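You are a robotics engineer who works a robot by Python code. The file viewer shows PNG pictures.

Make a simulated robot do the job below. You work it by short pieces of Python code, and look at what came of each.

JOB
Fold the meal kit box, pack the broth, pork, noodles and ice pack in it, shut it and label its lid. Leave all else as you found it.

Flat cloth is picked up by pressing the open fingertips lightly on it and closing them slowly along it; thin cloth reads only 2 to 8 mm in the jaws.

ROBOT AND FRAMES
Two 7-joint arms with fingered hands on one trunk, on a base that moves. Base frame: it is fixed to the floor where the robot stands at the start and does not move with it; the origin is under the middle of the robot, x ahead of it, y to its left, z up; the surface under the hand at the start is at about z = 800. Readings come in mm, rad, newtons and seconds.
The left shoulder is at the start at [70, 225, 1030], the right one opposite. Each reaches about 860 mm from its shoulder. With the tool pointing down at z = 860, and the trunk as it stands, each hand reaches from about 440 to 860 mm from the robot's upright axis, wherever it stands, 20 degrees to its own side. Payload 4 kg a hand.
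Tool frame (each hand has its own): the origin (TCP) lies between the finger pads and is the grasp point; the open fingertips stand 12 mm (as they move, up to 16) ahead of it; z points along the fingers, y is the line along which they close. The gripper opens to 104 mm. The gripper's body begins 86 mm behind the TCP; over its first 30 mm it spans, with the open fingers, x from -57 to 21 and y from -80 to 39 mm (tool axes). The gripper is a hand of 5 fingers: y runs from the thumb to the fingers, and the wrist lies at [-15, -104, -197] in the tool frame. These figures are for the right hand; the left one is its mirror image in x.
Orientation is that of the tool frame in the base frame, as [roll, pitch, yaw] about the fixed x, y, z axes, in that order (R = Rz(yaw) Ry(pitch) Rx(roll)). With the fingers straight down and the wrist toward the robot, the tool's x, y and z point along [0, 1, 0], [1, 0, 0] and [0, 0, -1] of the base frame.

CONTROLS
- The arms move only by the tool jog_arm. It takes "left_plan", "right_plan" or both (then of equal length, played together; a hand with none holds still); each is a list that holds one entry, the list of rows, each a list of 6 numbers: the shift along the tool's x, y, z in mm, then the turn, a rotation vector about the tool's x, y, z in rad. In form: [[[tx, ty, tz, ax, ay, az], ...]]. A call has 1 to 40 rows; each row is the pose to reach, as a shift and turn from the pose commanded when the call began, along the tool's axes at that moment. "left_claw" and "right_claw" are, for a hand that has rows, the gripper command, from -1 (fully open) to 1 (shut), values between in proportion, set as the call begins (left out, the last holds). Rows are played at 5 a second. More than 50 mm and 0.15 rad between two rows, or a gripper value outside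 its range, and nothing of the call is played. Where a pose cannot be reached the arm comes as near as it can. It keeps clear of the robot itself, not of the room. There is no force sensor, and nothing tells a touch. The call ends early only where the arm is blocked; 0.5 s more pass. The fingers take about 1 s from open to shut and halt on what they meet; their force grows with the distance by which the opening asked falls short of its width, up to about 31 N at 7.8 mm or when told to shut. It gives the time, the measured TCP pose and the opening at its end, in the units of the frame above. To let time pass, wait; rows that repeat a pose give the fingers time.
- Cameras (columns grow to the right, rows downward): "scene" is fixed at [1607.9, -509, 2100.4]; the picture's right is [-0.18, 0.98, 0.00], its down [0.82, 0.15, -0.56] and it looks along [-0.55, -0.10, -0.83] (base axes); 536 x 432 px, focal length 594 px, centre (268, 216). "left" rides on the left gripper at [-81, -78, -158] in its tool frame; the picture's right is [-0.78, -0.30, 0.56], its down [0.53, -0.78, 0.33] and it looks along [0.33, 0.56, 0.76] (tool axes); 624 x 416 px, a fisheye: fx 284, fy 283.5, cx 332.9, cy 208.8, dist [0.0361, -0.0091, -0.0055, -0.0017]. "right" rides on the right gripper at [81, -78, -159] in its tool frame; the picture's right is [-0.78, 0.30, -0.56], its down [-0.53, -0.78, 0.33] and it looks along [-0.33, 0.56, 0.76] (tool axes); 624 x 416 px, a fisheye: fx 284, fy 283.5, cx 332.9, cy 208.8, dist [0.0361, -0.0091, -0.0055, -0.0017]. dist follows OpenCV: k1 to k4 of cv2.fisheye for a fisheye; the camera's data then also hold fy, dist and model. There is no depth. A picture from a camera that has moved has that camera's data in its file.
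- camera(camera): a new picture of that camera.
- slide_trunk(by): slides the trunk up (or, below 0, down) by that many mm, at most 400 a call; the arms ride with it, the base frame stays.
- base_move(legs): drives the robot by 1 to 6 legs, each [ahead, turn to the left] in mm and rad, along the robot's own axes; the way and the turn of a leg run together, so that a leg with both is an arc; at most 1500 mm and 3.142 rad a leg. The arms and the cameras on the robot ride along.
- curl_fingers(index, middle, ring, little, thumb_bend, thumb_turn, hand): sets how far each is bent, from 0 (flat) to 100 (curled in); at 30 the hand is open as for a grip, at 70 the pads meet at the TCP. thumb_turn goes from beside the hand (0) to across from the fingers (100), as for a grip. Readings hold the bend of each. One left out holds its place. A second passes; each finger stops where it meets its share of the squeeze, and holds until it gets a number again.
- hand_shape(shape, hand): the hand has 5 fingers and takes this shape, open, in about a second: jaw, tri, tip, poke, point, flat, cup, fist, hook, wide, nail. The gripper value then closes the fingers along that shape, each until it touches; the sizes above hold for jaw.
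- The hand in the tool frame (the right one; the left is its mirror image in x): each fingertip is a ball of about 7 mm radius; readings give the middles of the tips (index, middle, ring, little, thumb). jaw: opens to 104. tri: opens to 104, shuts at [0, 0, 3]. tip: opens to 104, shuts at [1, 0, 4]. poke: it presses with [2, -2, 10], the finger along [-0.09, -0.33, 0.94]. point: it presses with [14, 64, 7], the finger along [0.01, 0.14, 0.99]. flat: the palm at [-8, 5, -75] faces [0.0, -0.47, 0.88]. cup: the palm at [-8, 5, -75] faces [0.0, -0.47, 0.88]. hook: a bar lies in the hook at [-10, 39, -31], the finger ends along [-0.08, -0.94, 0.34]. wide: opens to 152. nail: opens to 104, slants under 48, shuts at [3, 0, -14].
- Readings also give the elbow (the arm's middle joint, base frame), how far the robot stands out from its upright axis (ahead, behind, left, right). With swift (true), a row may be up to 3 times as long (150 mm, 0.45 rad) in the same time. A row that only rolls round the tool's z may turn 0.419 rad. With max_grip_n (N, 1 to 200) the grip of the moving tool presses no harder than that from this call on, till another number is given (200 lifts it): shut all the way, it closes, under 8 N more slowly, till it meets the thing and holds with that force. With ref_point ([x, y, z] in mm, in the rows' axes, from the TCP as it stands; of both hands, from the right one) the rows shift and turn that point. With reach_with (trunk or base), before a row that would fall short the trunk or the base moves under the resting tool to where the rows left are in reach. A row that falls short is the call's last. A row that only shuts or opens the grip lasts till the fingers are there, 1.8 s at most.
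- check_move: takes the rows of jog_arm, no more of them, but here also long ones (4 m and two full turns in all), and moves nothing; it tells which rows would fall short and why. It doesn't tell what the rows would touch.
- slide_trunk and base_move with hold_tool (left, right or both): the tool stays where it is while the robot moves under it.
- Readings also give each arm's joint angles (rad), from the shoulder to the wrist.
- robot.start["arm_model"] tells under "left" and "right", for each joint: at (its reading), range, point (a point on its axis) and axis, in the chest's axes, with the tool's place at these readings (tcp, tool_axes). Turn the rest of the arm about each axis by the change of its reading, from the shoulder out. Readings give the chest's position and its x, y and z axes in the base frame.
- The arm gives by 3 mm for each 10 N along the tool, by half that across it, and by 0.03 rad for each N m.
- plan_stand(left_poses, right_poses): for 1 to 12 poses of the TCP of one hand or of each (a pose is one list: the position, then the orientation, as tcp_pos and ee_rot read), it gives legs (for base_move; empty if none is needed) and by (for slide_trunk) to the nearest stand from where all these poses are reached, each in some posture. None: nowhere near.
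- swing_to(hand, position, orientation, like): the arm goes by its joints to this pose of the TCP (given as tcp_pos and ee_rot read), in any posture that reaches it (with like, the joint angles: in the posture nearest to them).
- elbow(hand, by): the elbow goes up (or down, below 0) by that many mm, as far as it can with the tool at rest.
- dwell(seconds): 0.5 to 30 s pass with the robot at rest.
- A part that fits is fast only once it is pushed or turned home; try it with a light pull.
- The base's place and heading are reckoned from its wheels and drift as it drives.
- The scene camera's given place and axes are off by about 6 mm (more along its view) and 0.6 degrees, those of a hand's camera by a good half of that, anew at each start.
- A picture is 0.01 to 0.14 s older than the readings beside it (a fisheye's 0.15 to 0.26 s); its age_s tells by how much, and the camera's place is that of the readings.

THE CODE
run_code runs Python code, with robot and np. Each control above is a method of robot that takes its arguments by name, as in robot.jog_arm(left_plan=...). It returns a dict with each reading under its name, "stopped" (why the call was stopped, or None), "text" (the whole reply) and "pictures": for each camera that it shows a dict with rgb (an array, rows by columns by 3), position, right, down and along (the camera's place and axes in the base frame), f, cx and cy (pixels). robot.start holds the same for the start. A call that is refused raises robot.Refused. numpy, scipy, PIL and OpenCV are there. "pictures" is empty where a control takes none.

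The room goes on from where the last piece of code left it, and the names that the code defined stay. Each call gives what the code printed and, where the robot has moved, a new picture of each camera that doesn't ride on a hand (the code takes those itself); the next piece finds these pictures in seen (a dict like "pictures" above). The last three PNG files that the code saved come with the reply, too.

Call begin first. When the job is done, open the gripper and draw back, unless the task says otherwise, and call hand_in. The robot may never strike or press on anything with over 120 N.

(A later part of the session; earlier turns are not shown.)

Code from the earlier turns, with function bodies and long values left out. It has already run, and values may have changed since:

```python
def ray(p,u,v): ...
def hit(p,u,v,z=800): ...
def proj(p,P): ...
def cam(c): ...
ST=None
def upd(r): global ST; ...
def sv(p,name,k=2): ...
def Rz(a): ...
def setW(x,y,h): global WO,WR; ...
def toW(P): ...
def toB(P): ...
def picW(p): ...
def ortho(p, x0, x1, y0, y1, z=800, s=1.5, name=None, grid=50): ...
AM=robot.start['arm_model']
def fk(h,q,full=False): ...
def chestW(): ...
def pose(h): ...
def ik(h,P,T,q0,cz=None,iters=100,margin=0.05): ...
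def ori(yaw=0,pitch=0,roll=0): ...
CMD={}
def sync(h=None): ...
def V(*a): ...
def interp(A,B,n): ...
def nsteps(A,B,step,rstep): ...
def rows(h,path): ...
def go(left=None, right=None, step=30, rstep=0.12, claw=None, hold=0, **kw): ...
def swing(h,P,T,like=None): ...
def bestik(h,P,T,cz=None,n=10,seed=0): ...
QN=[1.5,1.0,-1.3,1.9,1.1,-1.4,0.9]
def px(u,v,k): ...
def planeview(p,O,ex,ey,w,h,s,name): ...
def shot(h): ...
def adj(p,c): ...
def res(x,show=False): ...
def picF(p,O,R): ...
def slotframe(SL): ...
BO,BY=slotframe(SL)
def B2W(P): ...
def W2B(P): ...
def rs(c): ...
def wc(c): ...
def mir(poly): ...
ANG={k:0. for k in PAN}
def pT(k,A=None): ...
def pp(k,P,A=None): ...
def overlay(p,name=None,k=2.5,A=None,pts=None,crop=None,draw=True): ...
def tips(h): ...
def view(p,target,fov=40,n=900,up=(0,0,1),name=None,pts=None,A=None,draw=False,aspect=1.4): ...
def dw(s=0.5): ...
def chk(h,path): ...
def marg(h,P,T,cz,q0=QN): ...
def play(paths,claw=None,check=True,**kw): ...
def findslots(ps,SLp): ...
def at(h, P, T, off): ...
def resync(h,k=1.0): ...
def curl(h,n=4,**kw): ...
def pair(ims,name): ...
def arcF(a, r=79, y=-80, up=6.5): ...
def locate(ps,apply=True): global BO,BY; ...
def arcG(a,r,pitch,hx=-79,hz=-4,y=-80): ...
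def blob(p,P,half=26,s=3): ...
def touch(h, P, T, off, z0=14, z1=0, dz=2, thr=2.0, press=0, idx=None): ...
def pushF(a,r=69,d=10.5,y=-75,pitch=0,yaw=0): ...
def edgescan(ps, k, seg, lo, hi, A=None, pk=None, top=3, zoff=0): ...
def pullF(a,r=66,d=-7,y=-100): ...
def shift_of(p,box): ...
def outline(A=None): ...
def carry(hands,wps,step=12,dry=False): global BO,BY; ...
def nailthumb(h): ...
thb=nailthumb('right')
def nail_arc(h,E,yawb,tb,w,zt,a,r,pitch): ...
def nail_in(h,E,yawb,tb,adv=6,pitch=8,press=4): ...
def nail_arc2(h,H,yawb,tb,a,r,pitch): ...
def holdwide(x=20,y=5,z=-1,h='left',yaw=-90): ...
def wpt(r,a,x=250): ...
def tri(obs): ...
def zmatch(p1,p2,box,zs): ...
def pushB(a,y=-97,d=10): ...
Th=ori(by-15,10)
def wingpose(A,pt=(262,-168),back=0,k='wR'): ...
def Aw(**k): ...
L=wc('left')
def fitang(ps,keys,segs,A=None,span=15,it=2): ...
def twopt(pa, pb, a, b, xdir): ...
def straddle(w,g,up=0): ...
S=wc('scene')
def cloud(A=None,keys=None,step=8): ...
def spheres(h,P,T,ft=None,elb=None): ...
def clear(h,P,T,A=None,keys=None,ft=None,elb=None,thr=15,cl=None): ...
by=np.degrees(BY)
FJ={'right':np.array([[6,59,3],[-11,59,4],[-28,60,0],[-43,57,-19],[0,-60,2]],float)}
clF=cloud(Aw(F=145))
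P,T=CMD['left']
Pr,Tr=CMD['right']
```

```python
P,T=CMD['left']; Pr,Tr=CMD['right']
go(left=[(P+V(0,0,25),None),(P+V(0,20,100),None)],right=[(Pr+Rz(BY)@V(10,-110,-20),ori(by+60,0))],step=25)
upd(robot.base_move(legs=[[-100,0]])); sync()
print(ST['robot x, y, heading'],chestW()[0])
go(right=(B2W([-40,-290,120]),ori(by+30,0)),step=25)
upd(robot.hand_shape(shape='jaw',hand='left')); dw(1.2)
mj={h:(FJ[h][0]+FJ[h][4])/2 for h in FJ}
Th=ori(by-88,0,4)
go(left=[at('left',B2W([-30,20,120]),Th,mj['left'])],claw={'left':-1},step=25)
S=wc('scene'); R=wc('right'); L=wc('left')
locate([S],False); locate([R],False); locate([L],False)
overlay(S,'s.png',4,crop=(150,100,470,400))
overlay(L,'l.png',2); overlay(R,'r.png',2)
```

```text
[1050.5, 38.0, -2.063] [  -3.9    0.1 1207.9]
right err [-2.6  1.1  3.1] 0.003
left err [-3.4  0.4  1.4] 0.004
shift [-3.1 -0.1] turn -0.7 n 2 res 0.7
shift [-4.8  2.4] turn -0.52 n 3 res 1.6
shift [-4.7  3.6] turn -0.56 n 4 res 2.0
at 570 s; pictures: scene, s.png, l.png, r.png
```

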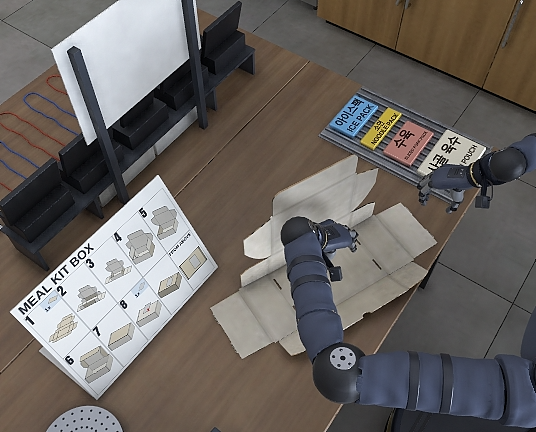

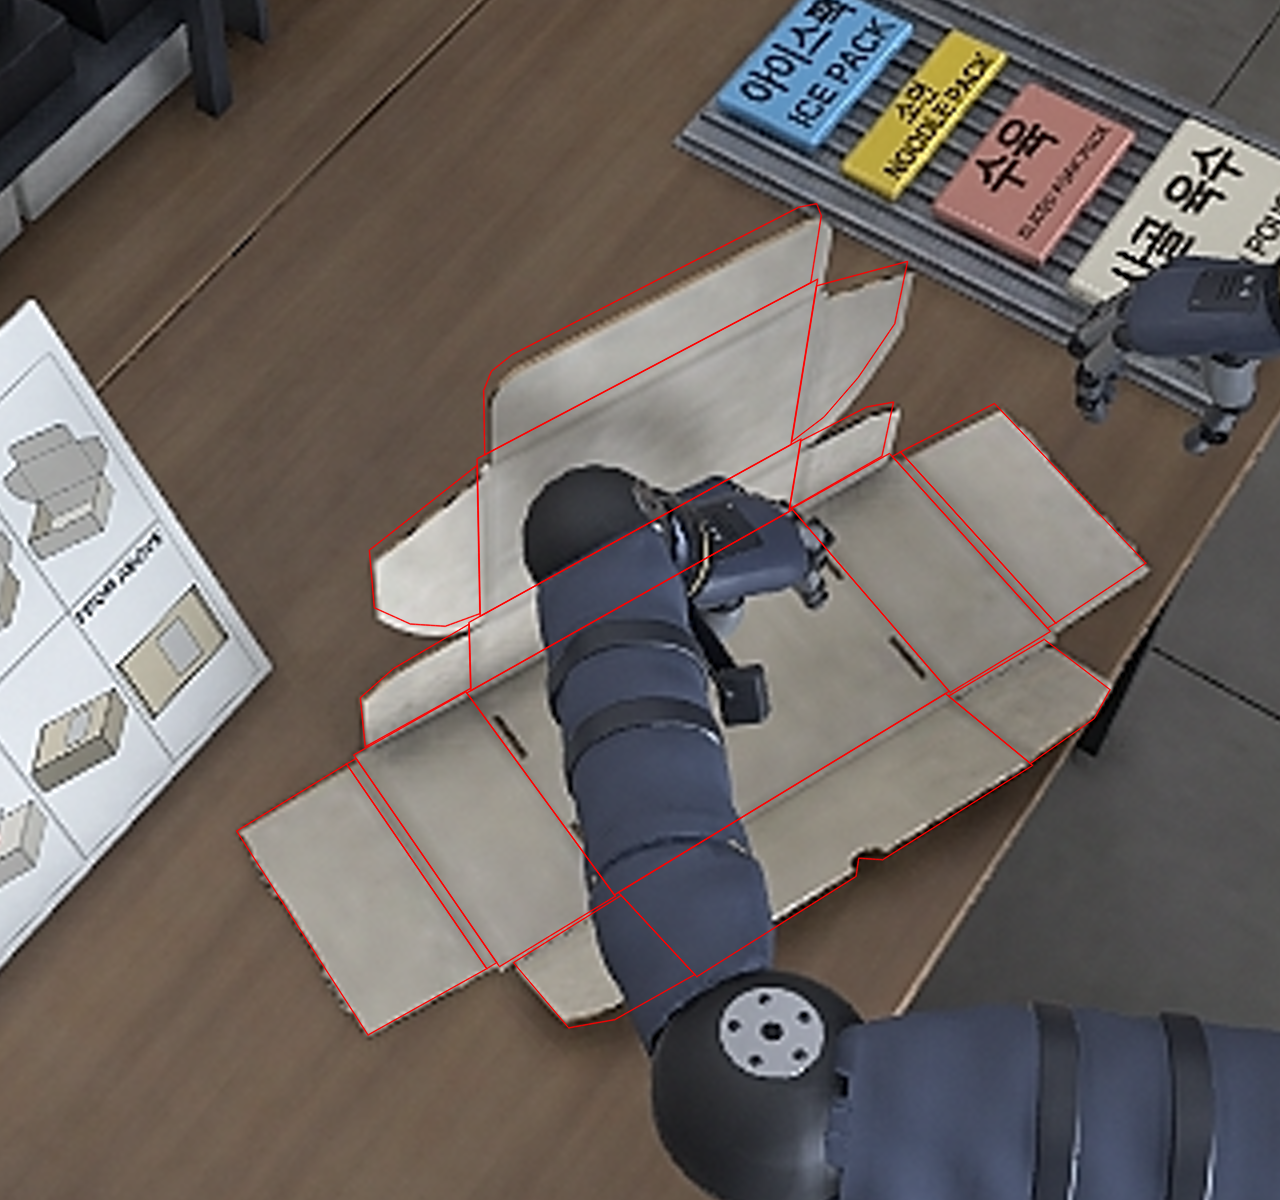

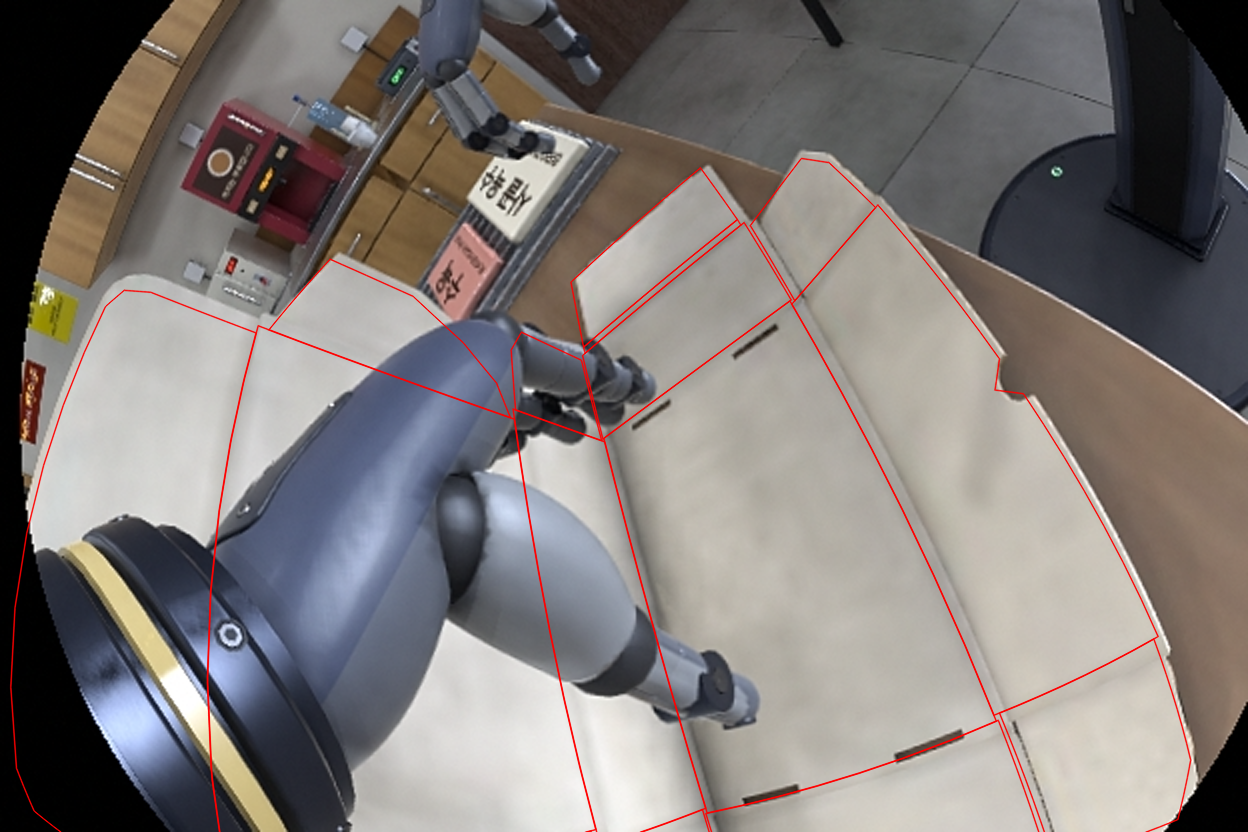

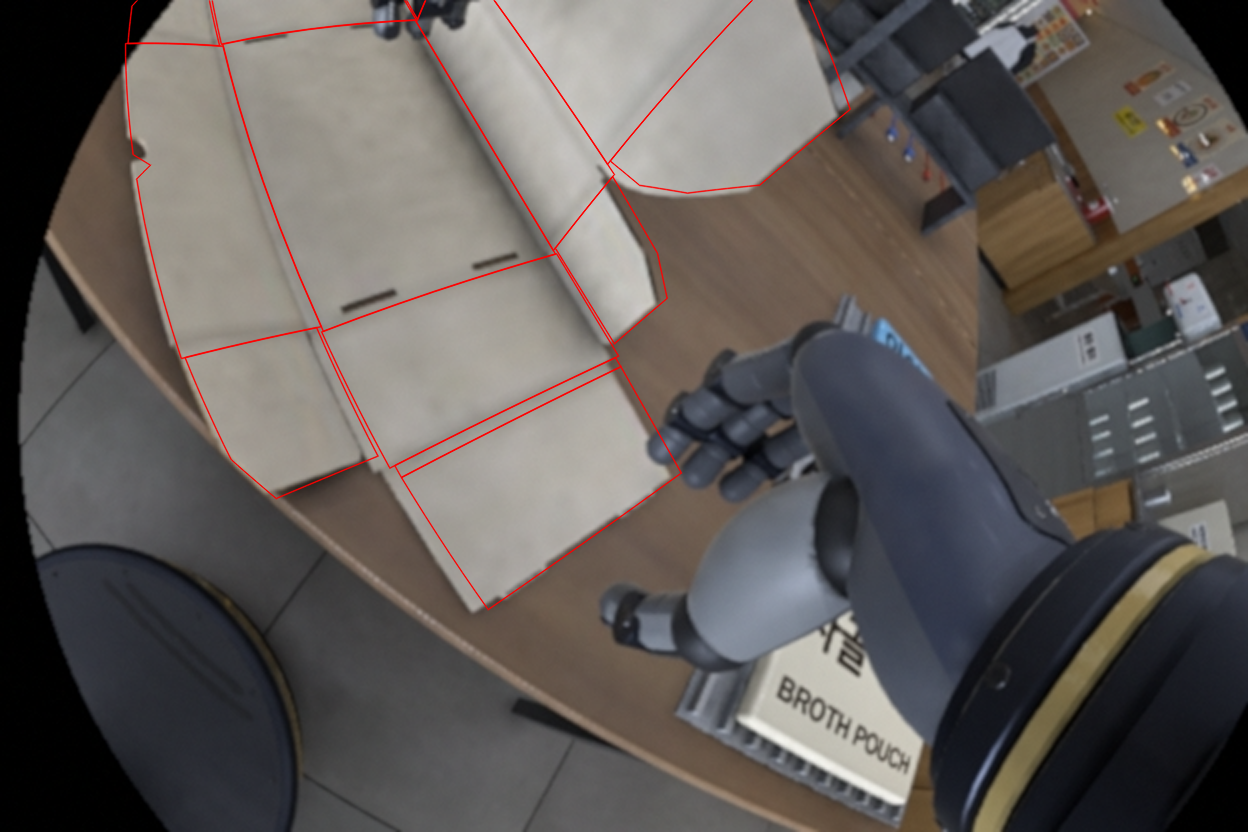

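```python
locate([R,L]); by=np.degrees(BY); Th=ori(by-88,0,4)
edgescan([S,L,R],'F',[(-163,-15),(-163,-120)],5,50)
go(left=[at('left',B2W([15,20,60]),Th,mj['left']),at('left',B2W([15,20,22]),Th,mj['left'])],step=25); resync('left',0.7)
go(left=at('left',B2W([15,20,-3]),Th,mj['left']),step=7,hold=1)
print(W2B(tips('left')))
thb=nailthumb('right')
Tp=ori(by,20)
go(right=[at('right',B2W([-150,-200,110]),Tp,thb),at('right',B2W([-190,-90,80]),Tp,thb),at('right',B2W([-185,-90,16]),Tp,thb)],step=25); resync('right',0.7)
go(right=[pushF(a,y=-90,d=9,pitch=p) for a,p in [(22,20),(35,20),(50,18),(65,12),(80,6),(92,0)]],step=10,hold=1)
print(W2B(tips('right')))
ANG['F']=90
S=wc('scene'); R=wc('right'); L=wc('left')
overlay(S,'s.png',4,crop=(150,100,470,400))
overlay(L,'l.png',2); overlay(R,'r.png',2)
```

```text
shift [-4.7  3.1] turn -0.53 n 7 res 2.4
box [555.8  61.2 804.8] -21.14
F [(29.5, 15.0), (19.0, 2.7), (34.0, 1.4)]
F [(24.5, 15.0), (10.0, 2.4), (6.5, 2.2)]
F [(26.0, 15.0), (37.5, 2.1), (6.0, 1.6)]
left err [-0.9 -0.6  7.9] 0.012
[[ 13.1 -39.3   5.5]
 [ 29.  -40.4   5.9]
 [ 46.7 -40.5  10.2]
 [ 60.4 -36.1  30.2]
 [ 14.9  77.7   4.8]]
right err [-3.1  2.3  3.4] 0.004
[[5.2, -14.4, -43.1], [-8.9, -3.6, -47.1], [-25.2, -7.2, -54.8], [-36.1, -8.3, -61.1], [0.7, -26.5, -14.8]]
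right err [-4.6 -1.   2.3] 0.006
[[ -78.6  -85.4   96.5]
 [ -67.8  -99.5  100.5]
 [ -71.3 -115.8  108.2]
 [ -72.4 -126.7  114.5]
 [ -91.3  -89.5   67.5]]
at 589 s; pictures: scene, s.png, l.png, r.png
```

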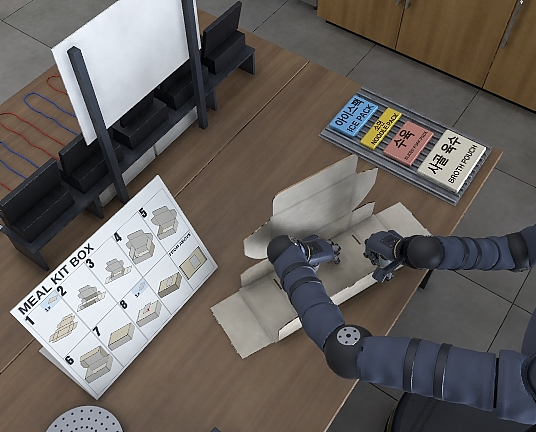

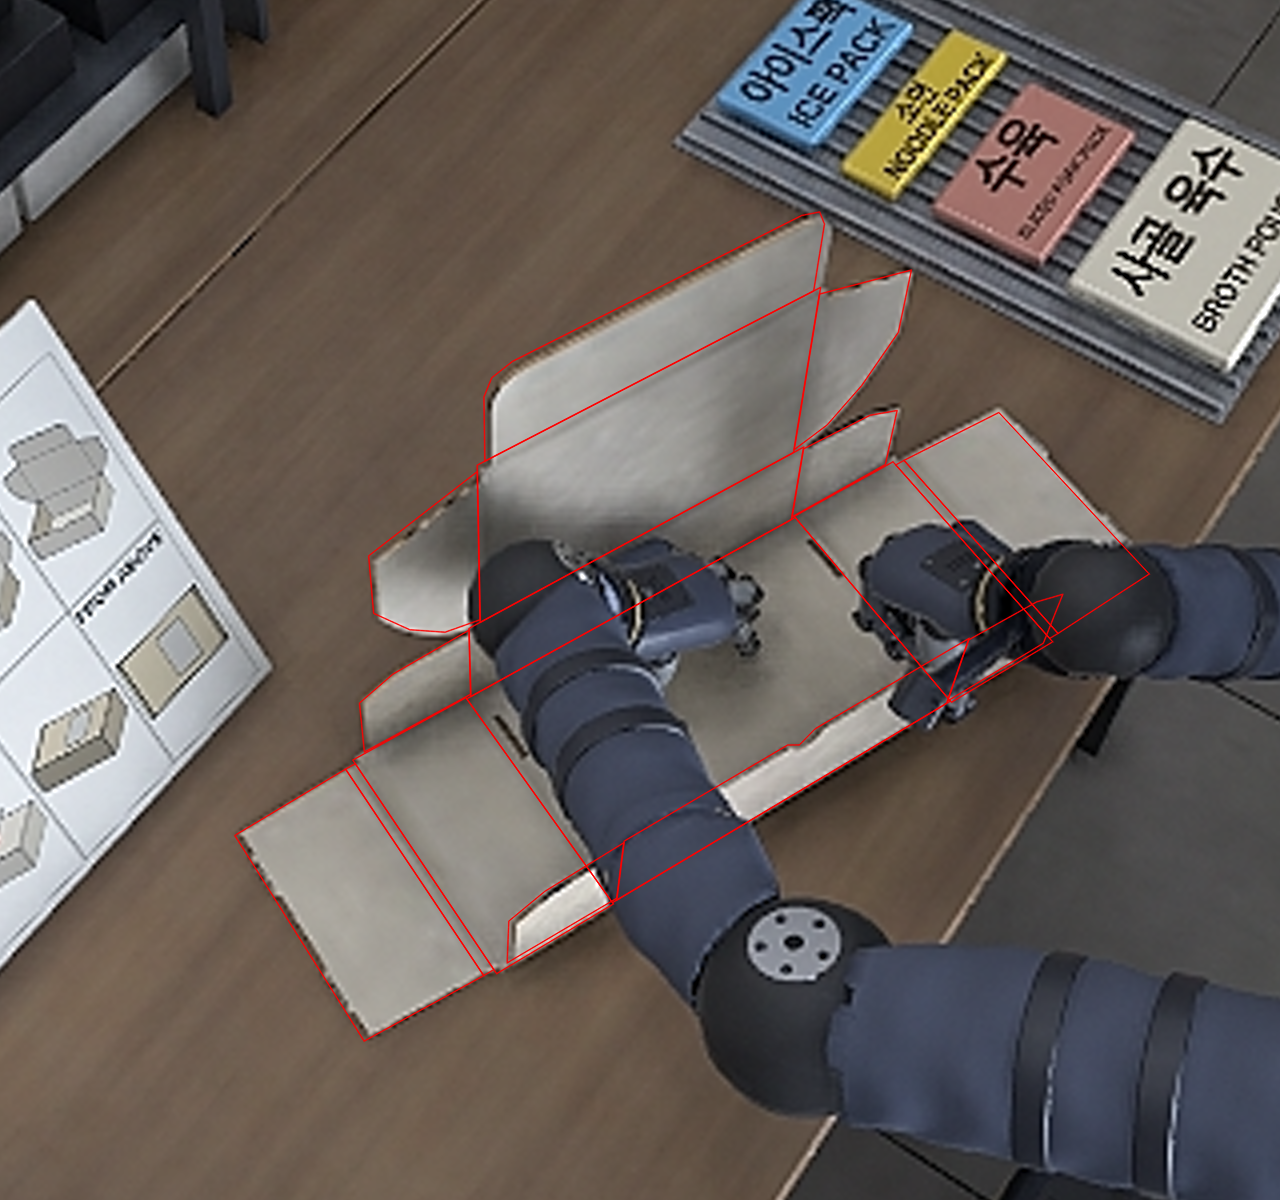

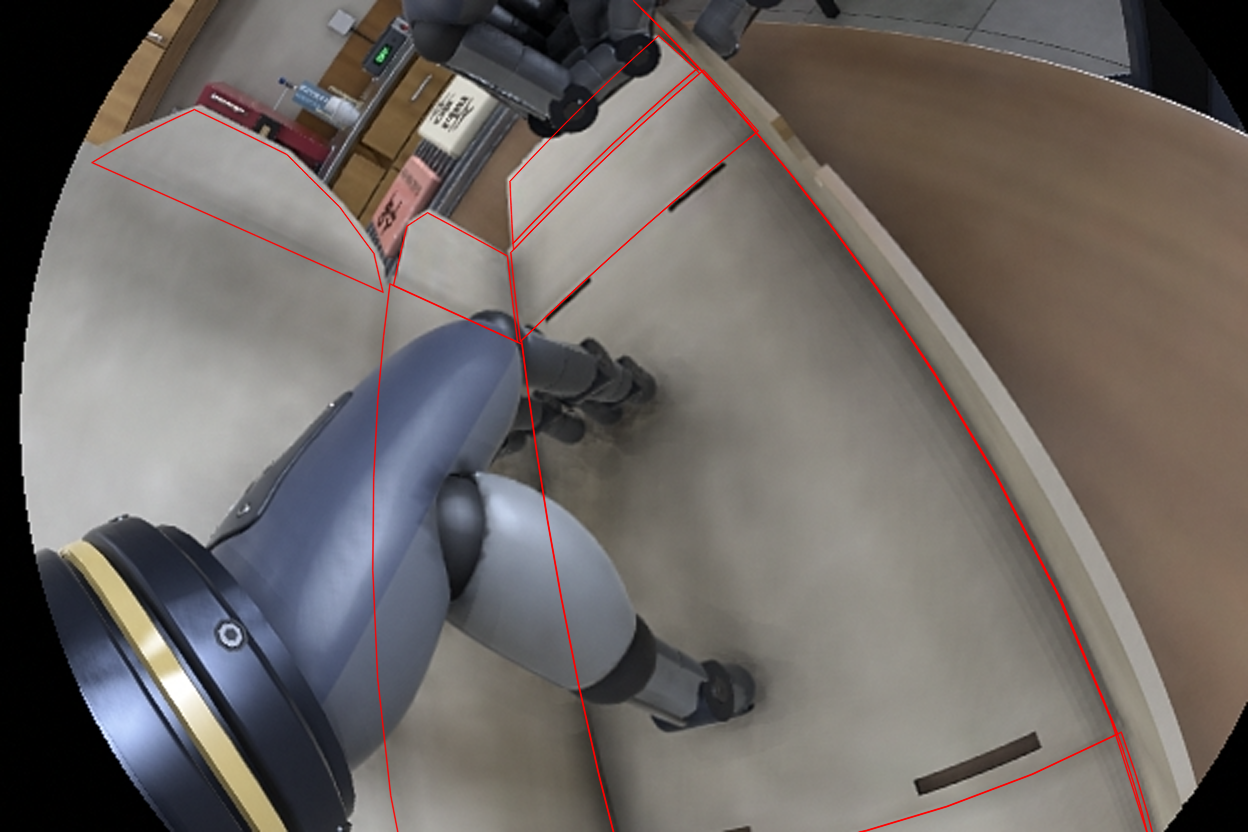

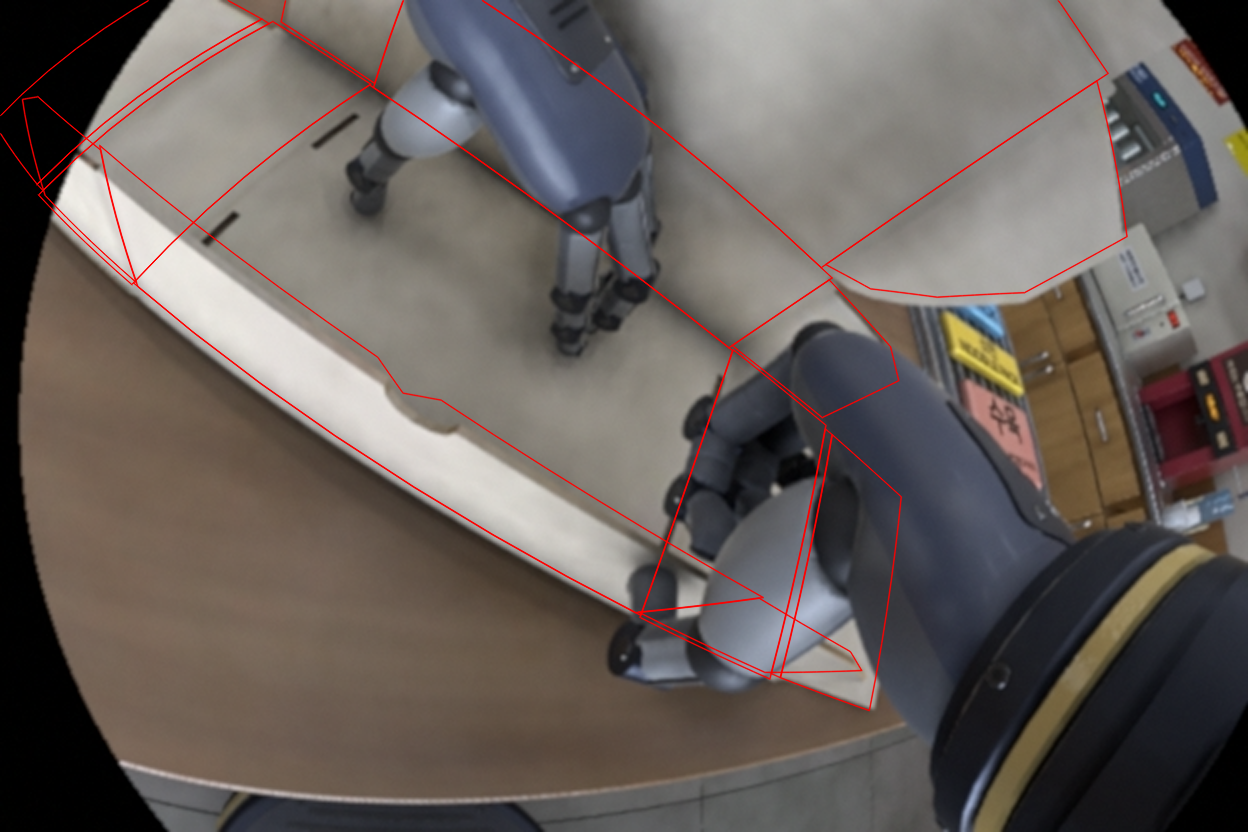

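```python
go(right=[pushF(a,y=-90,d=8,r=67) for a in (105,118,130,140)],step=10,hold=2)
S=wc('scene'); R=wc('right'); L=wc('left')
edgescan([S,L,R],'F',[(-163,15),(-163,110)],110,160)
overlay(R,'r.png',2,A=Aw(F=135))
go(right=[pushF(a,y=-90,d=10,r=67) for a in (125,105,85,70)],step=12,hold=2)
S=wc('scene'); R=wc('right'); L=wc('left')
edgescan([S,L,R],'F',[(-163,15),(-163,110)],60,120)
overlay(S,'s.png',4,crop=(150,100,470,400))
overlay(R,'r2.png',2)
```

```text
right err [-2.1  3.4  0.4] 0.002
F [(147.0, 7.8), (132.5, 6.4), (157.0, 6.1)]
F [(132.5, 15.0), (119.5, 1.7), (154.5, 1.2)]
F [(133.0, 15.0), (148.0, 0.8), (154.0, 0.7)]
F [(71.5, 7.3), (70.5, 7.3), (76.0, 7.2)]
F [(69.5, 12.5), (72.0, 10.9), (88.5, 4.6)]
F [(64.5, 15.0), (70.5, 14.9), (72.5, 9.6)]
at 596 s; pictures: scene, r.png, s.png, r2.png
```

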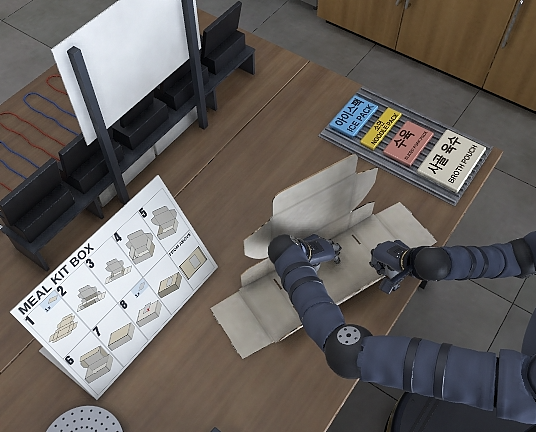

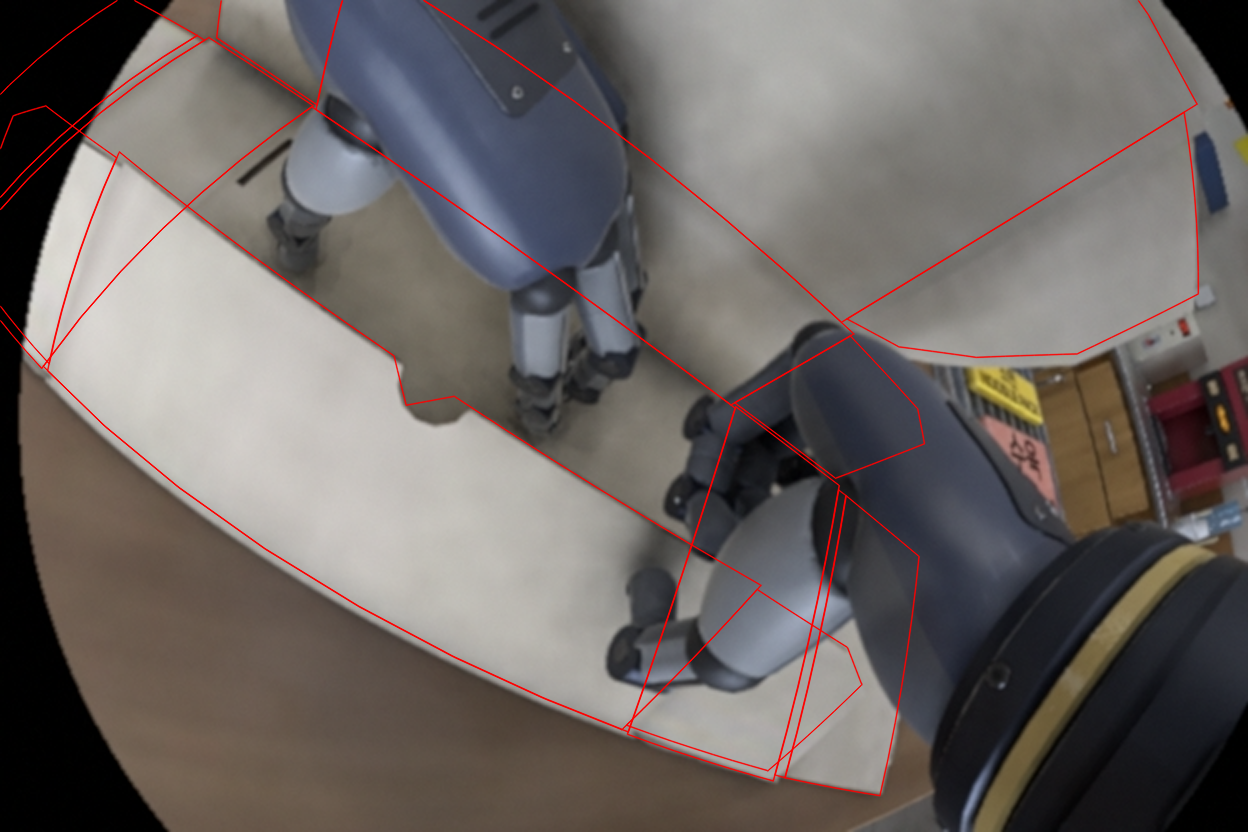

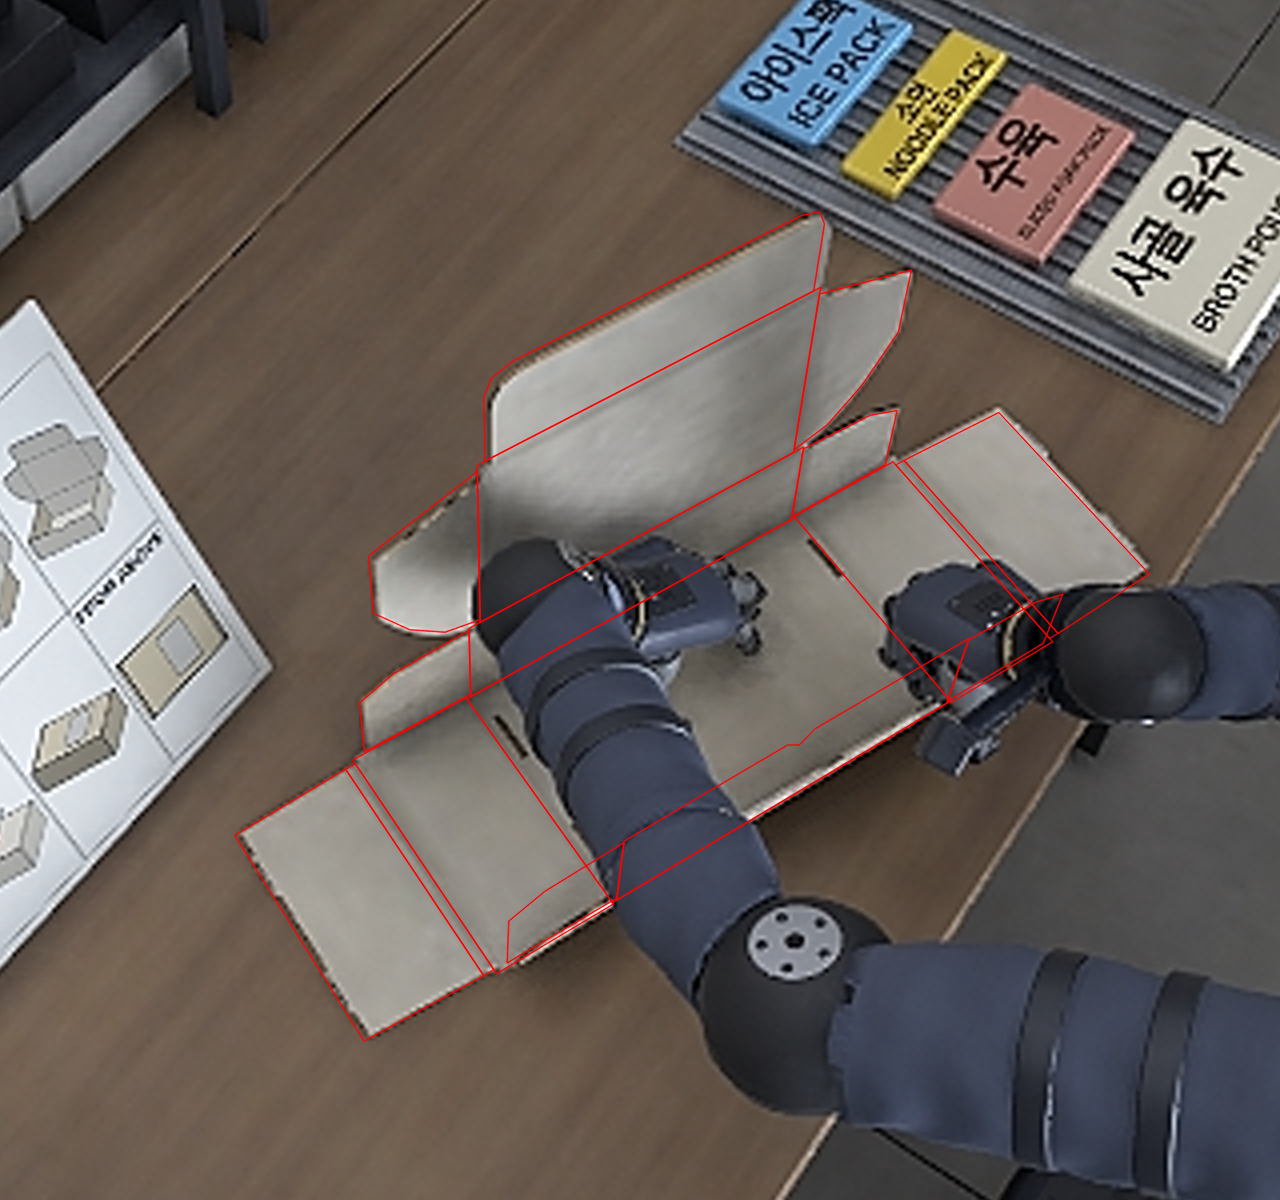

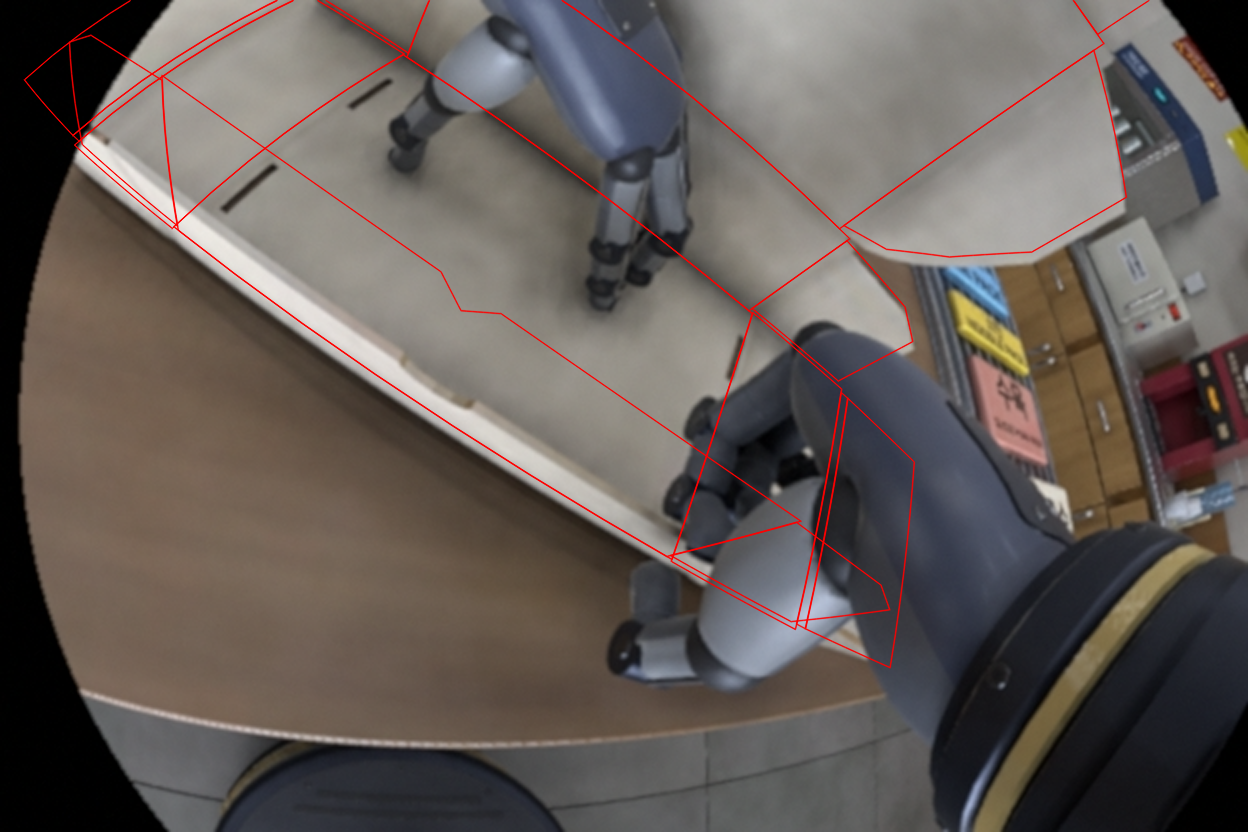

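```python
go(right=[pushF(a,y=-90,d=8,r=67) for a in (85,105,118,130,141)],step=10,hold=2)
go(right=[pushF(125,y=-90,d=10,r=69),pushF(110,y=-90,d=10,r=73),pushF(98,y=-90,d=10,r=78),pushF(88,y=-90,d=12,r=82),pushF(85,y=-90,d=12,r=120)],step=10,hold=2)
S=wc('scene'); R=wc('right'); L=wc('left')
edgescan([S,L,R],'F',[(-163,15),(-163,110)],60,120)
overlay(S,'s.png',4,crop=(150,100,470,400))
overlay(R,'r2.png',2)
```

```text
right err [-2.5  2.5  1.6] 0.004
F [(98.5, 7.7), (73.0, 7.7), (85.0, 2.7)]
F [(89.0, 14.2), (96.5, 13.5), (98.5, 4.9)]
F [(73.0, 15.0), (98.5, 15.0), (70.5, 2.5)]
at 605 s; pictures: scene, s.png, r2.png
```

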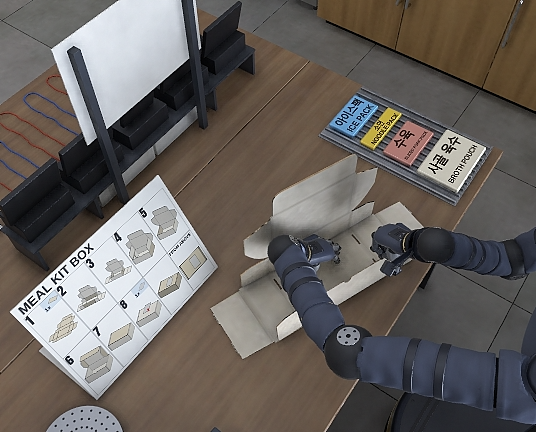

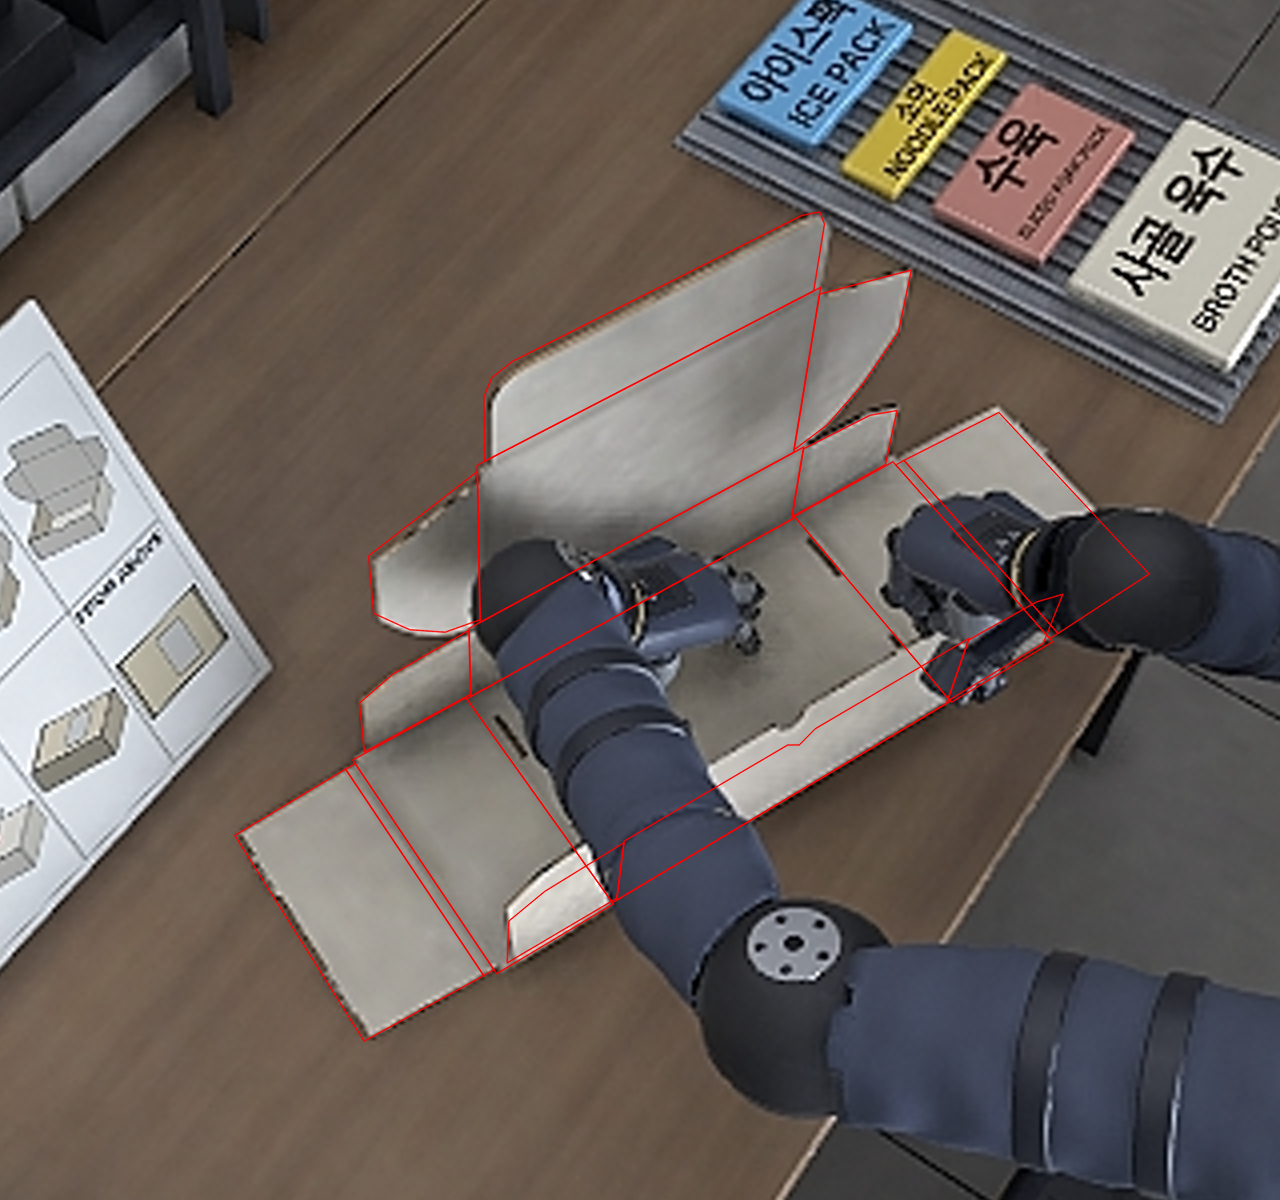

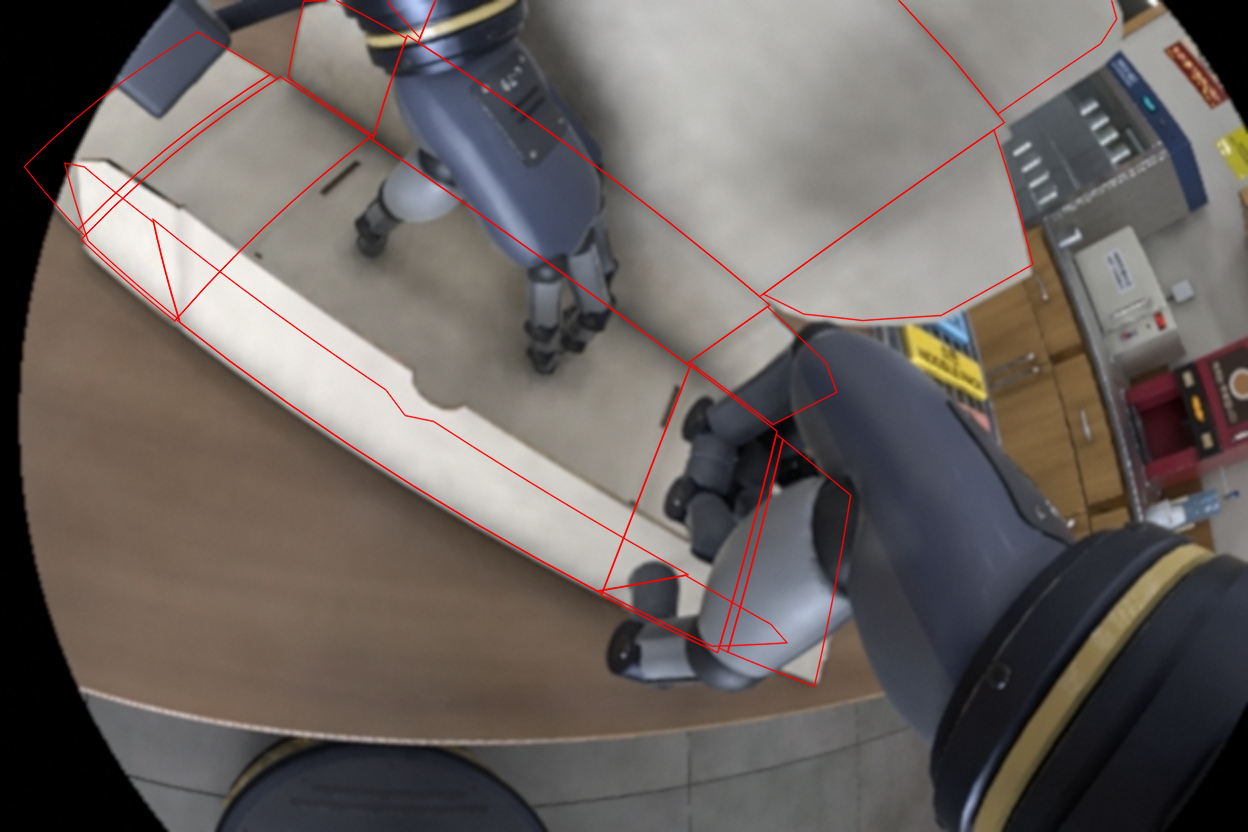

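```python
ANG['F']=97
P,T=CMD['right']
go(right=(P+V(0,0,25),None))
upd(robot.hand_shape(shape='jaw',hand='right')); dw(1.0)
go(right=(None,None),claw={'right':0.3},hold=5)
def pinchF(a,r=45,y=-45,up=0):
    ar=np.radians(a); P=B2W([-82-r*np.cos(ar),y,-1+r*np.sin(ar)]); T=ori(np.degrees(BY),90-a); return P-up*T[:,2],T
go(right=[pinchF(97,up=75),pinchF(97,up=45)],step=20); resync('right',0.7)
go(right=pinchF(97),step=12,hold=1)
go(right=(None,None),claw={'right':1},hold=8,max_grip_n=20)
print(ST['right_grip_width'],ST['right_fingertips'])
go(right=pinchF(88),step=5,hold=1)
P,T=CMD['left']
go(left=[(P+V(0,0,30),None),(P+Rz(BY)@V(-25,20,120),None),(P+Rz(BY)@V(-60,230,150),None)],step=25)
S=wc('scene'); R=wc('right'); L=wc('left')
locate([R,L]); ANG['F']=88
carry(['right'],[(540,80,-10),(500,90,0)],dry=True)
overlay(S,'s.png',4,crop=(150,100,470,400))
overlay(R,'r2.png',2)
```

```text
Traceback (most recent call last):
  File "code93", line 4, in <module>
    go(right=(P+V(0,0,25),None))
    ~~^^^^^^^^^^^^^^^^^^^^^^^^^^
  File "code9", line 53, in go
    return play(paths,claw,**kw)
  File "code21", line 7, in play
    if 'fall short' in t: raise RuntimeError(t)
                          ^^^^^^^^^^^^^^^^^^^^^
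RuntimeError: right hand would fall short: row 1 (row 1: the arm would meet the robot's body; short by 24.0 mm and 0.0 rad; another posture of the arm reaches the last pose; with reach_with the robot looks for a place from which the rows are in reach)
right fingertips at the last pose, as now bent (base frame): [[855.0, -361.0, 976.0], [839.0, -358.0, 980.0], [831.0, -344.0, 988.0], [824.0, -335.0, 994.0], [862.0, -351.0, 948.0]]
at 607 s; pictures: scene
```

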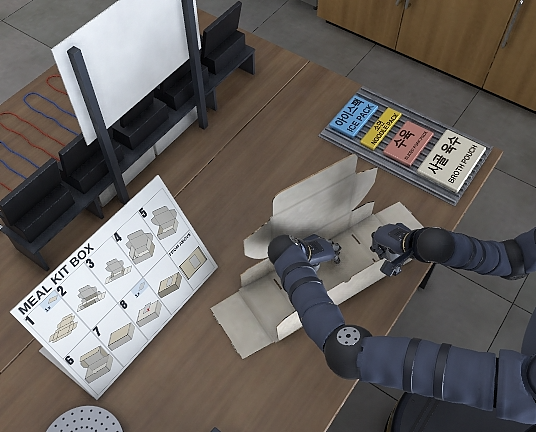

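```python
print(ST['right_joint angles'],toW(np.array(ST['right_elbow'])),pose('right')[0],CMD['right'][0],chestW()[0])
upd(robot.elbow(hand='right',by=80))
print(ST['right_joint angles'],toW(np.array(ST['right_elbow'])),pose('right')[0],ST['text'][:300])
```

```text
[0.414, -0.12, -0.801, 1.936, -0.419, -2.012, 0.942] [ 208.3 -171.3  913.7] [449.5   5.1 908.2] [450.4   4.7 907.5] [  -9.2   -0.3 1207.5]
[0.415, -0.12, -0.801, 1.936, -0.419, -2.012, 0.942] [ 208.3 -171.3  913.7] [449.6   5.4 908.2] t: 609.5
left_tcp_pos: [837.1, -510.1, 813.4]
left_ee_rot: [3.123, -0.075, -2.392]
left_grip_width: 92.6
left_shape: jaw
left_bend: [30.0, 30.0, 30.0, 30.0, 38.0, 97.0]
left_fingertips: [[-6.2, 57.9, 2.3], [11.1, 59.2, 4.2], [27.6, 60.2, 0.0], [42.8, 56.5, -19.0], [0.1, -56.2, 1.7]]
left_joint angle
at 610 s; pictures: scene
```

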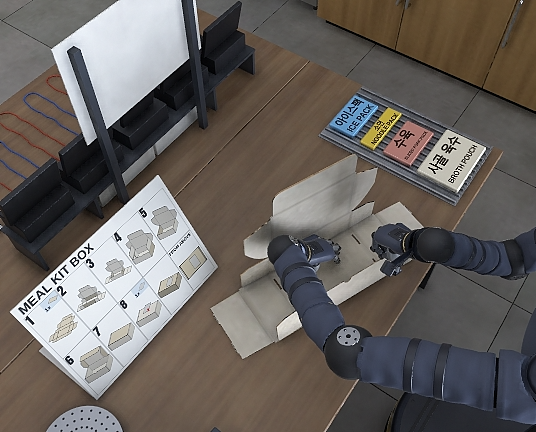

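```python
print(AM['right']['range'],QN)
P,T=CMD['right']
def chk(**kw):
    paths={h:(w if isinstance(w,list) else [w]) for h,w in kw.items()}
    t=robot.check_move(**{h+'_plan':[rows(h,p)] for h,p in paths.items()})['text']; return t.split('\n')[0][:260]
for nm,w in [('pitch',(P+V(0,0,10),ori(by,25))),('out',(P+V(0,-60,10),T)),('yaw',(P+V(0,0,10),ori(by+30,10))),('all',(P+V(0,-60,25),ori(by+20,25)))]:
    print(nm,chk(right=w), marg('right',*w,1207)[:2])
print(marg('right',P,T,1207))
```

```text
[[-1.15192, 2.96706], [-0.40143, 2.56563], [-2.56563, 2.56563], [0.03491, 2.51327], [-2.86234, 2.86234], [-2.00713, 2.00713], [-3.00197, 3.00197]] [1.5, 1.0, -1.3, 1.9, 1.1, -1.4, 0.9]
pitch every row is in reach (np.float64(0.02000000000000246), array([ 1.5, -0. , -2.1,  2. ,  0.6, -2. ,  2.4]))
out every row is in reach (np.float64(0.2749697749378466), array([ 1.5,  0.4, -1.8,  2.1,  0.8, -1.7,  2.1]))
yaw every row is in reach (np.float64(0.36472760053584263), array([ 1.2,  0.4, -1.6,  2.1,  0.4, -1.6,  1.5]))
all every row is in reach (np.float64(0.21330230827144936), array([ 0.8,  0.5, -1.4,  2.3, -0.2, -1.8,  1.4]))
(np.float64(0.2700888216616686), array([ 1.5,  0.2, -1.8,  1.9,  0.8, -1.7,  2.1]), array([[  61.1, -154.8, 1207.2],
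       [  61.2, -224.8, 1207.2],
       [ 157.4, -245.3, 1196.2],
       [ 385.6, -273.8, 1165.9],
       [ 386.6, -175.2, 1143.8],
       [ 347.6,   28.3, 1104.7],
       [ 378.5,   16.4, 1060.8]]))
at 612 s; pictures: scene
```

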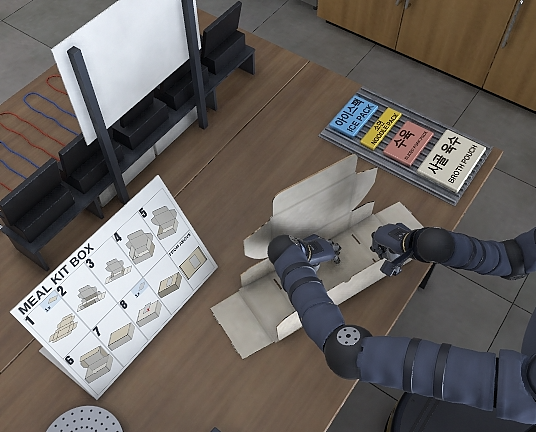

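```python
P,T=CMD['right']
go(right=[(P+V(0,-60,25),ori(by+20,25)),(V(450,-240,1000),ori(40,15))],step=25)
upd(robot.elbow(hand='right',by=150)); print(ST['right_joint angles'],toW(np.array(ST['right_elbow'])))
def pinchF(a,r=45,y=45,up=0):
    ar=np.radians(a); P=B2W([-82-r*np.cos(ar),y,-1+r*np.sin(ar)]); T=ori(np.degrees(BY),90-a); return P-up*T[:,2],T
P,T=CMD['left']
go(left=[(P+V(0,0,30),None),(P+Rz(BY)@V(-25,20,125),None)],step=25)
go(left=[(B2W([-70,45,135]),ori(by-50,0)),pinchF(97,up=80)],claw={'left':0.3},step=25)
S=wc('scene'); R=wc('right'); L=wc('left')
locate([R,L])
edgescan([L,R],'F',[(-163,-15),(-163,-110)],80,120)
overlay(S,'s.png',4,crop=(150,100,470,400))
overlay(L,'l.png',2)
```

```text
[2.243, 1.428, -2.45, 2.255, 1.33, -0.45, 0.22] [ 119.8 -549.1 1234.1]
left err [-3.8 -1.  -0.6] 0.004
left err [-1.8 -2.3  0.7] 0.005
shift [ 1.8 -3.4] turn 0.3 n 4 res 1.2
box [556.3  57.3 804.8] -20.84
F [(96.5, 15.0), (98.5, 2.2), (101.0, 1.5)]
F [(83.5, 15.0), (97.5, 14.4), (107.0, 1.8)]
at 626 s; pictures: scene, s.png, l.png
```

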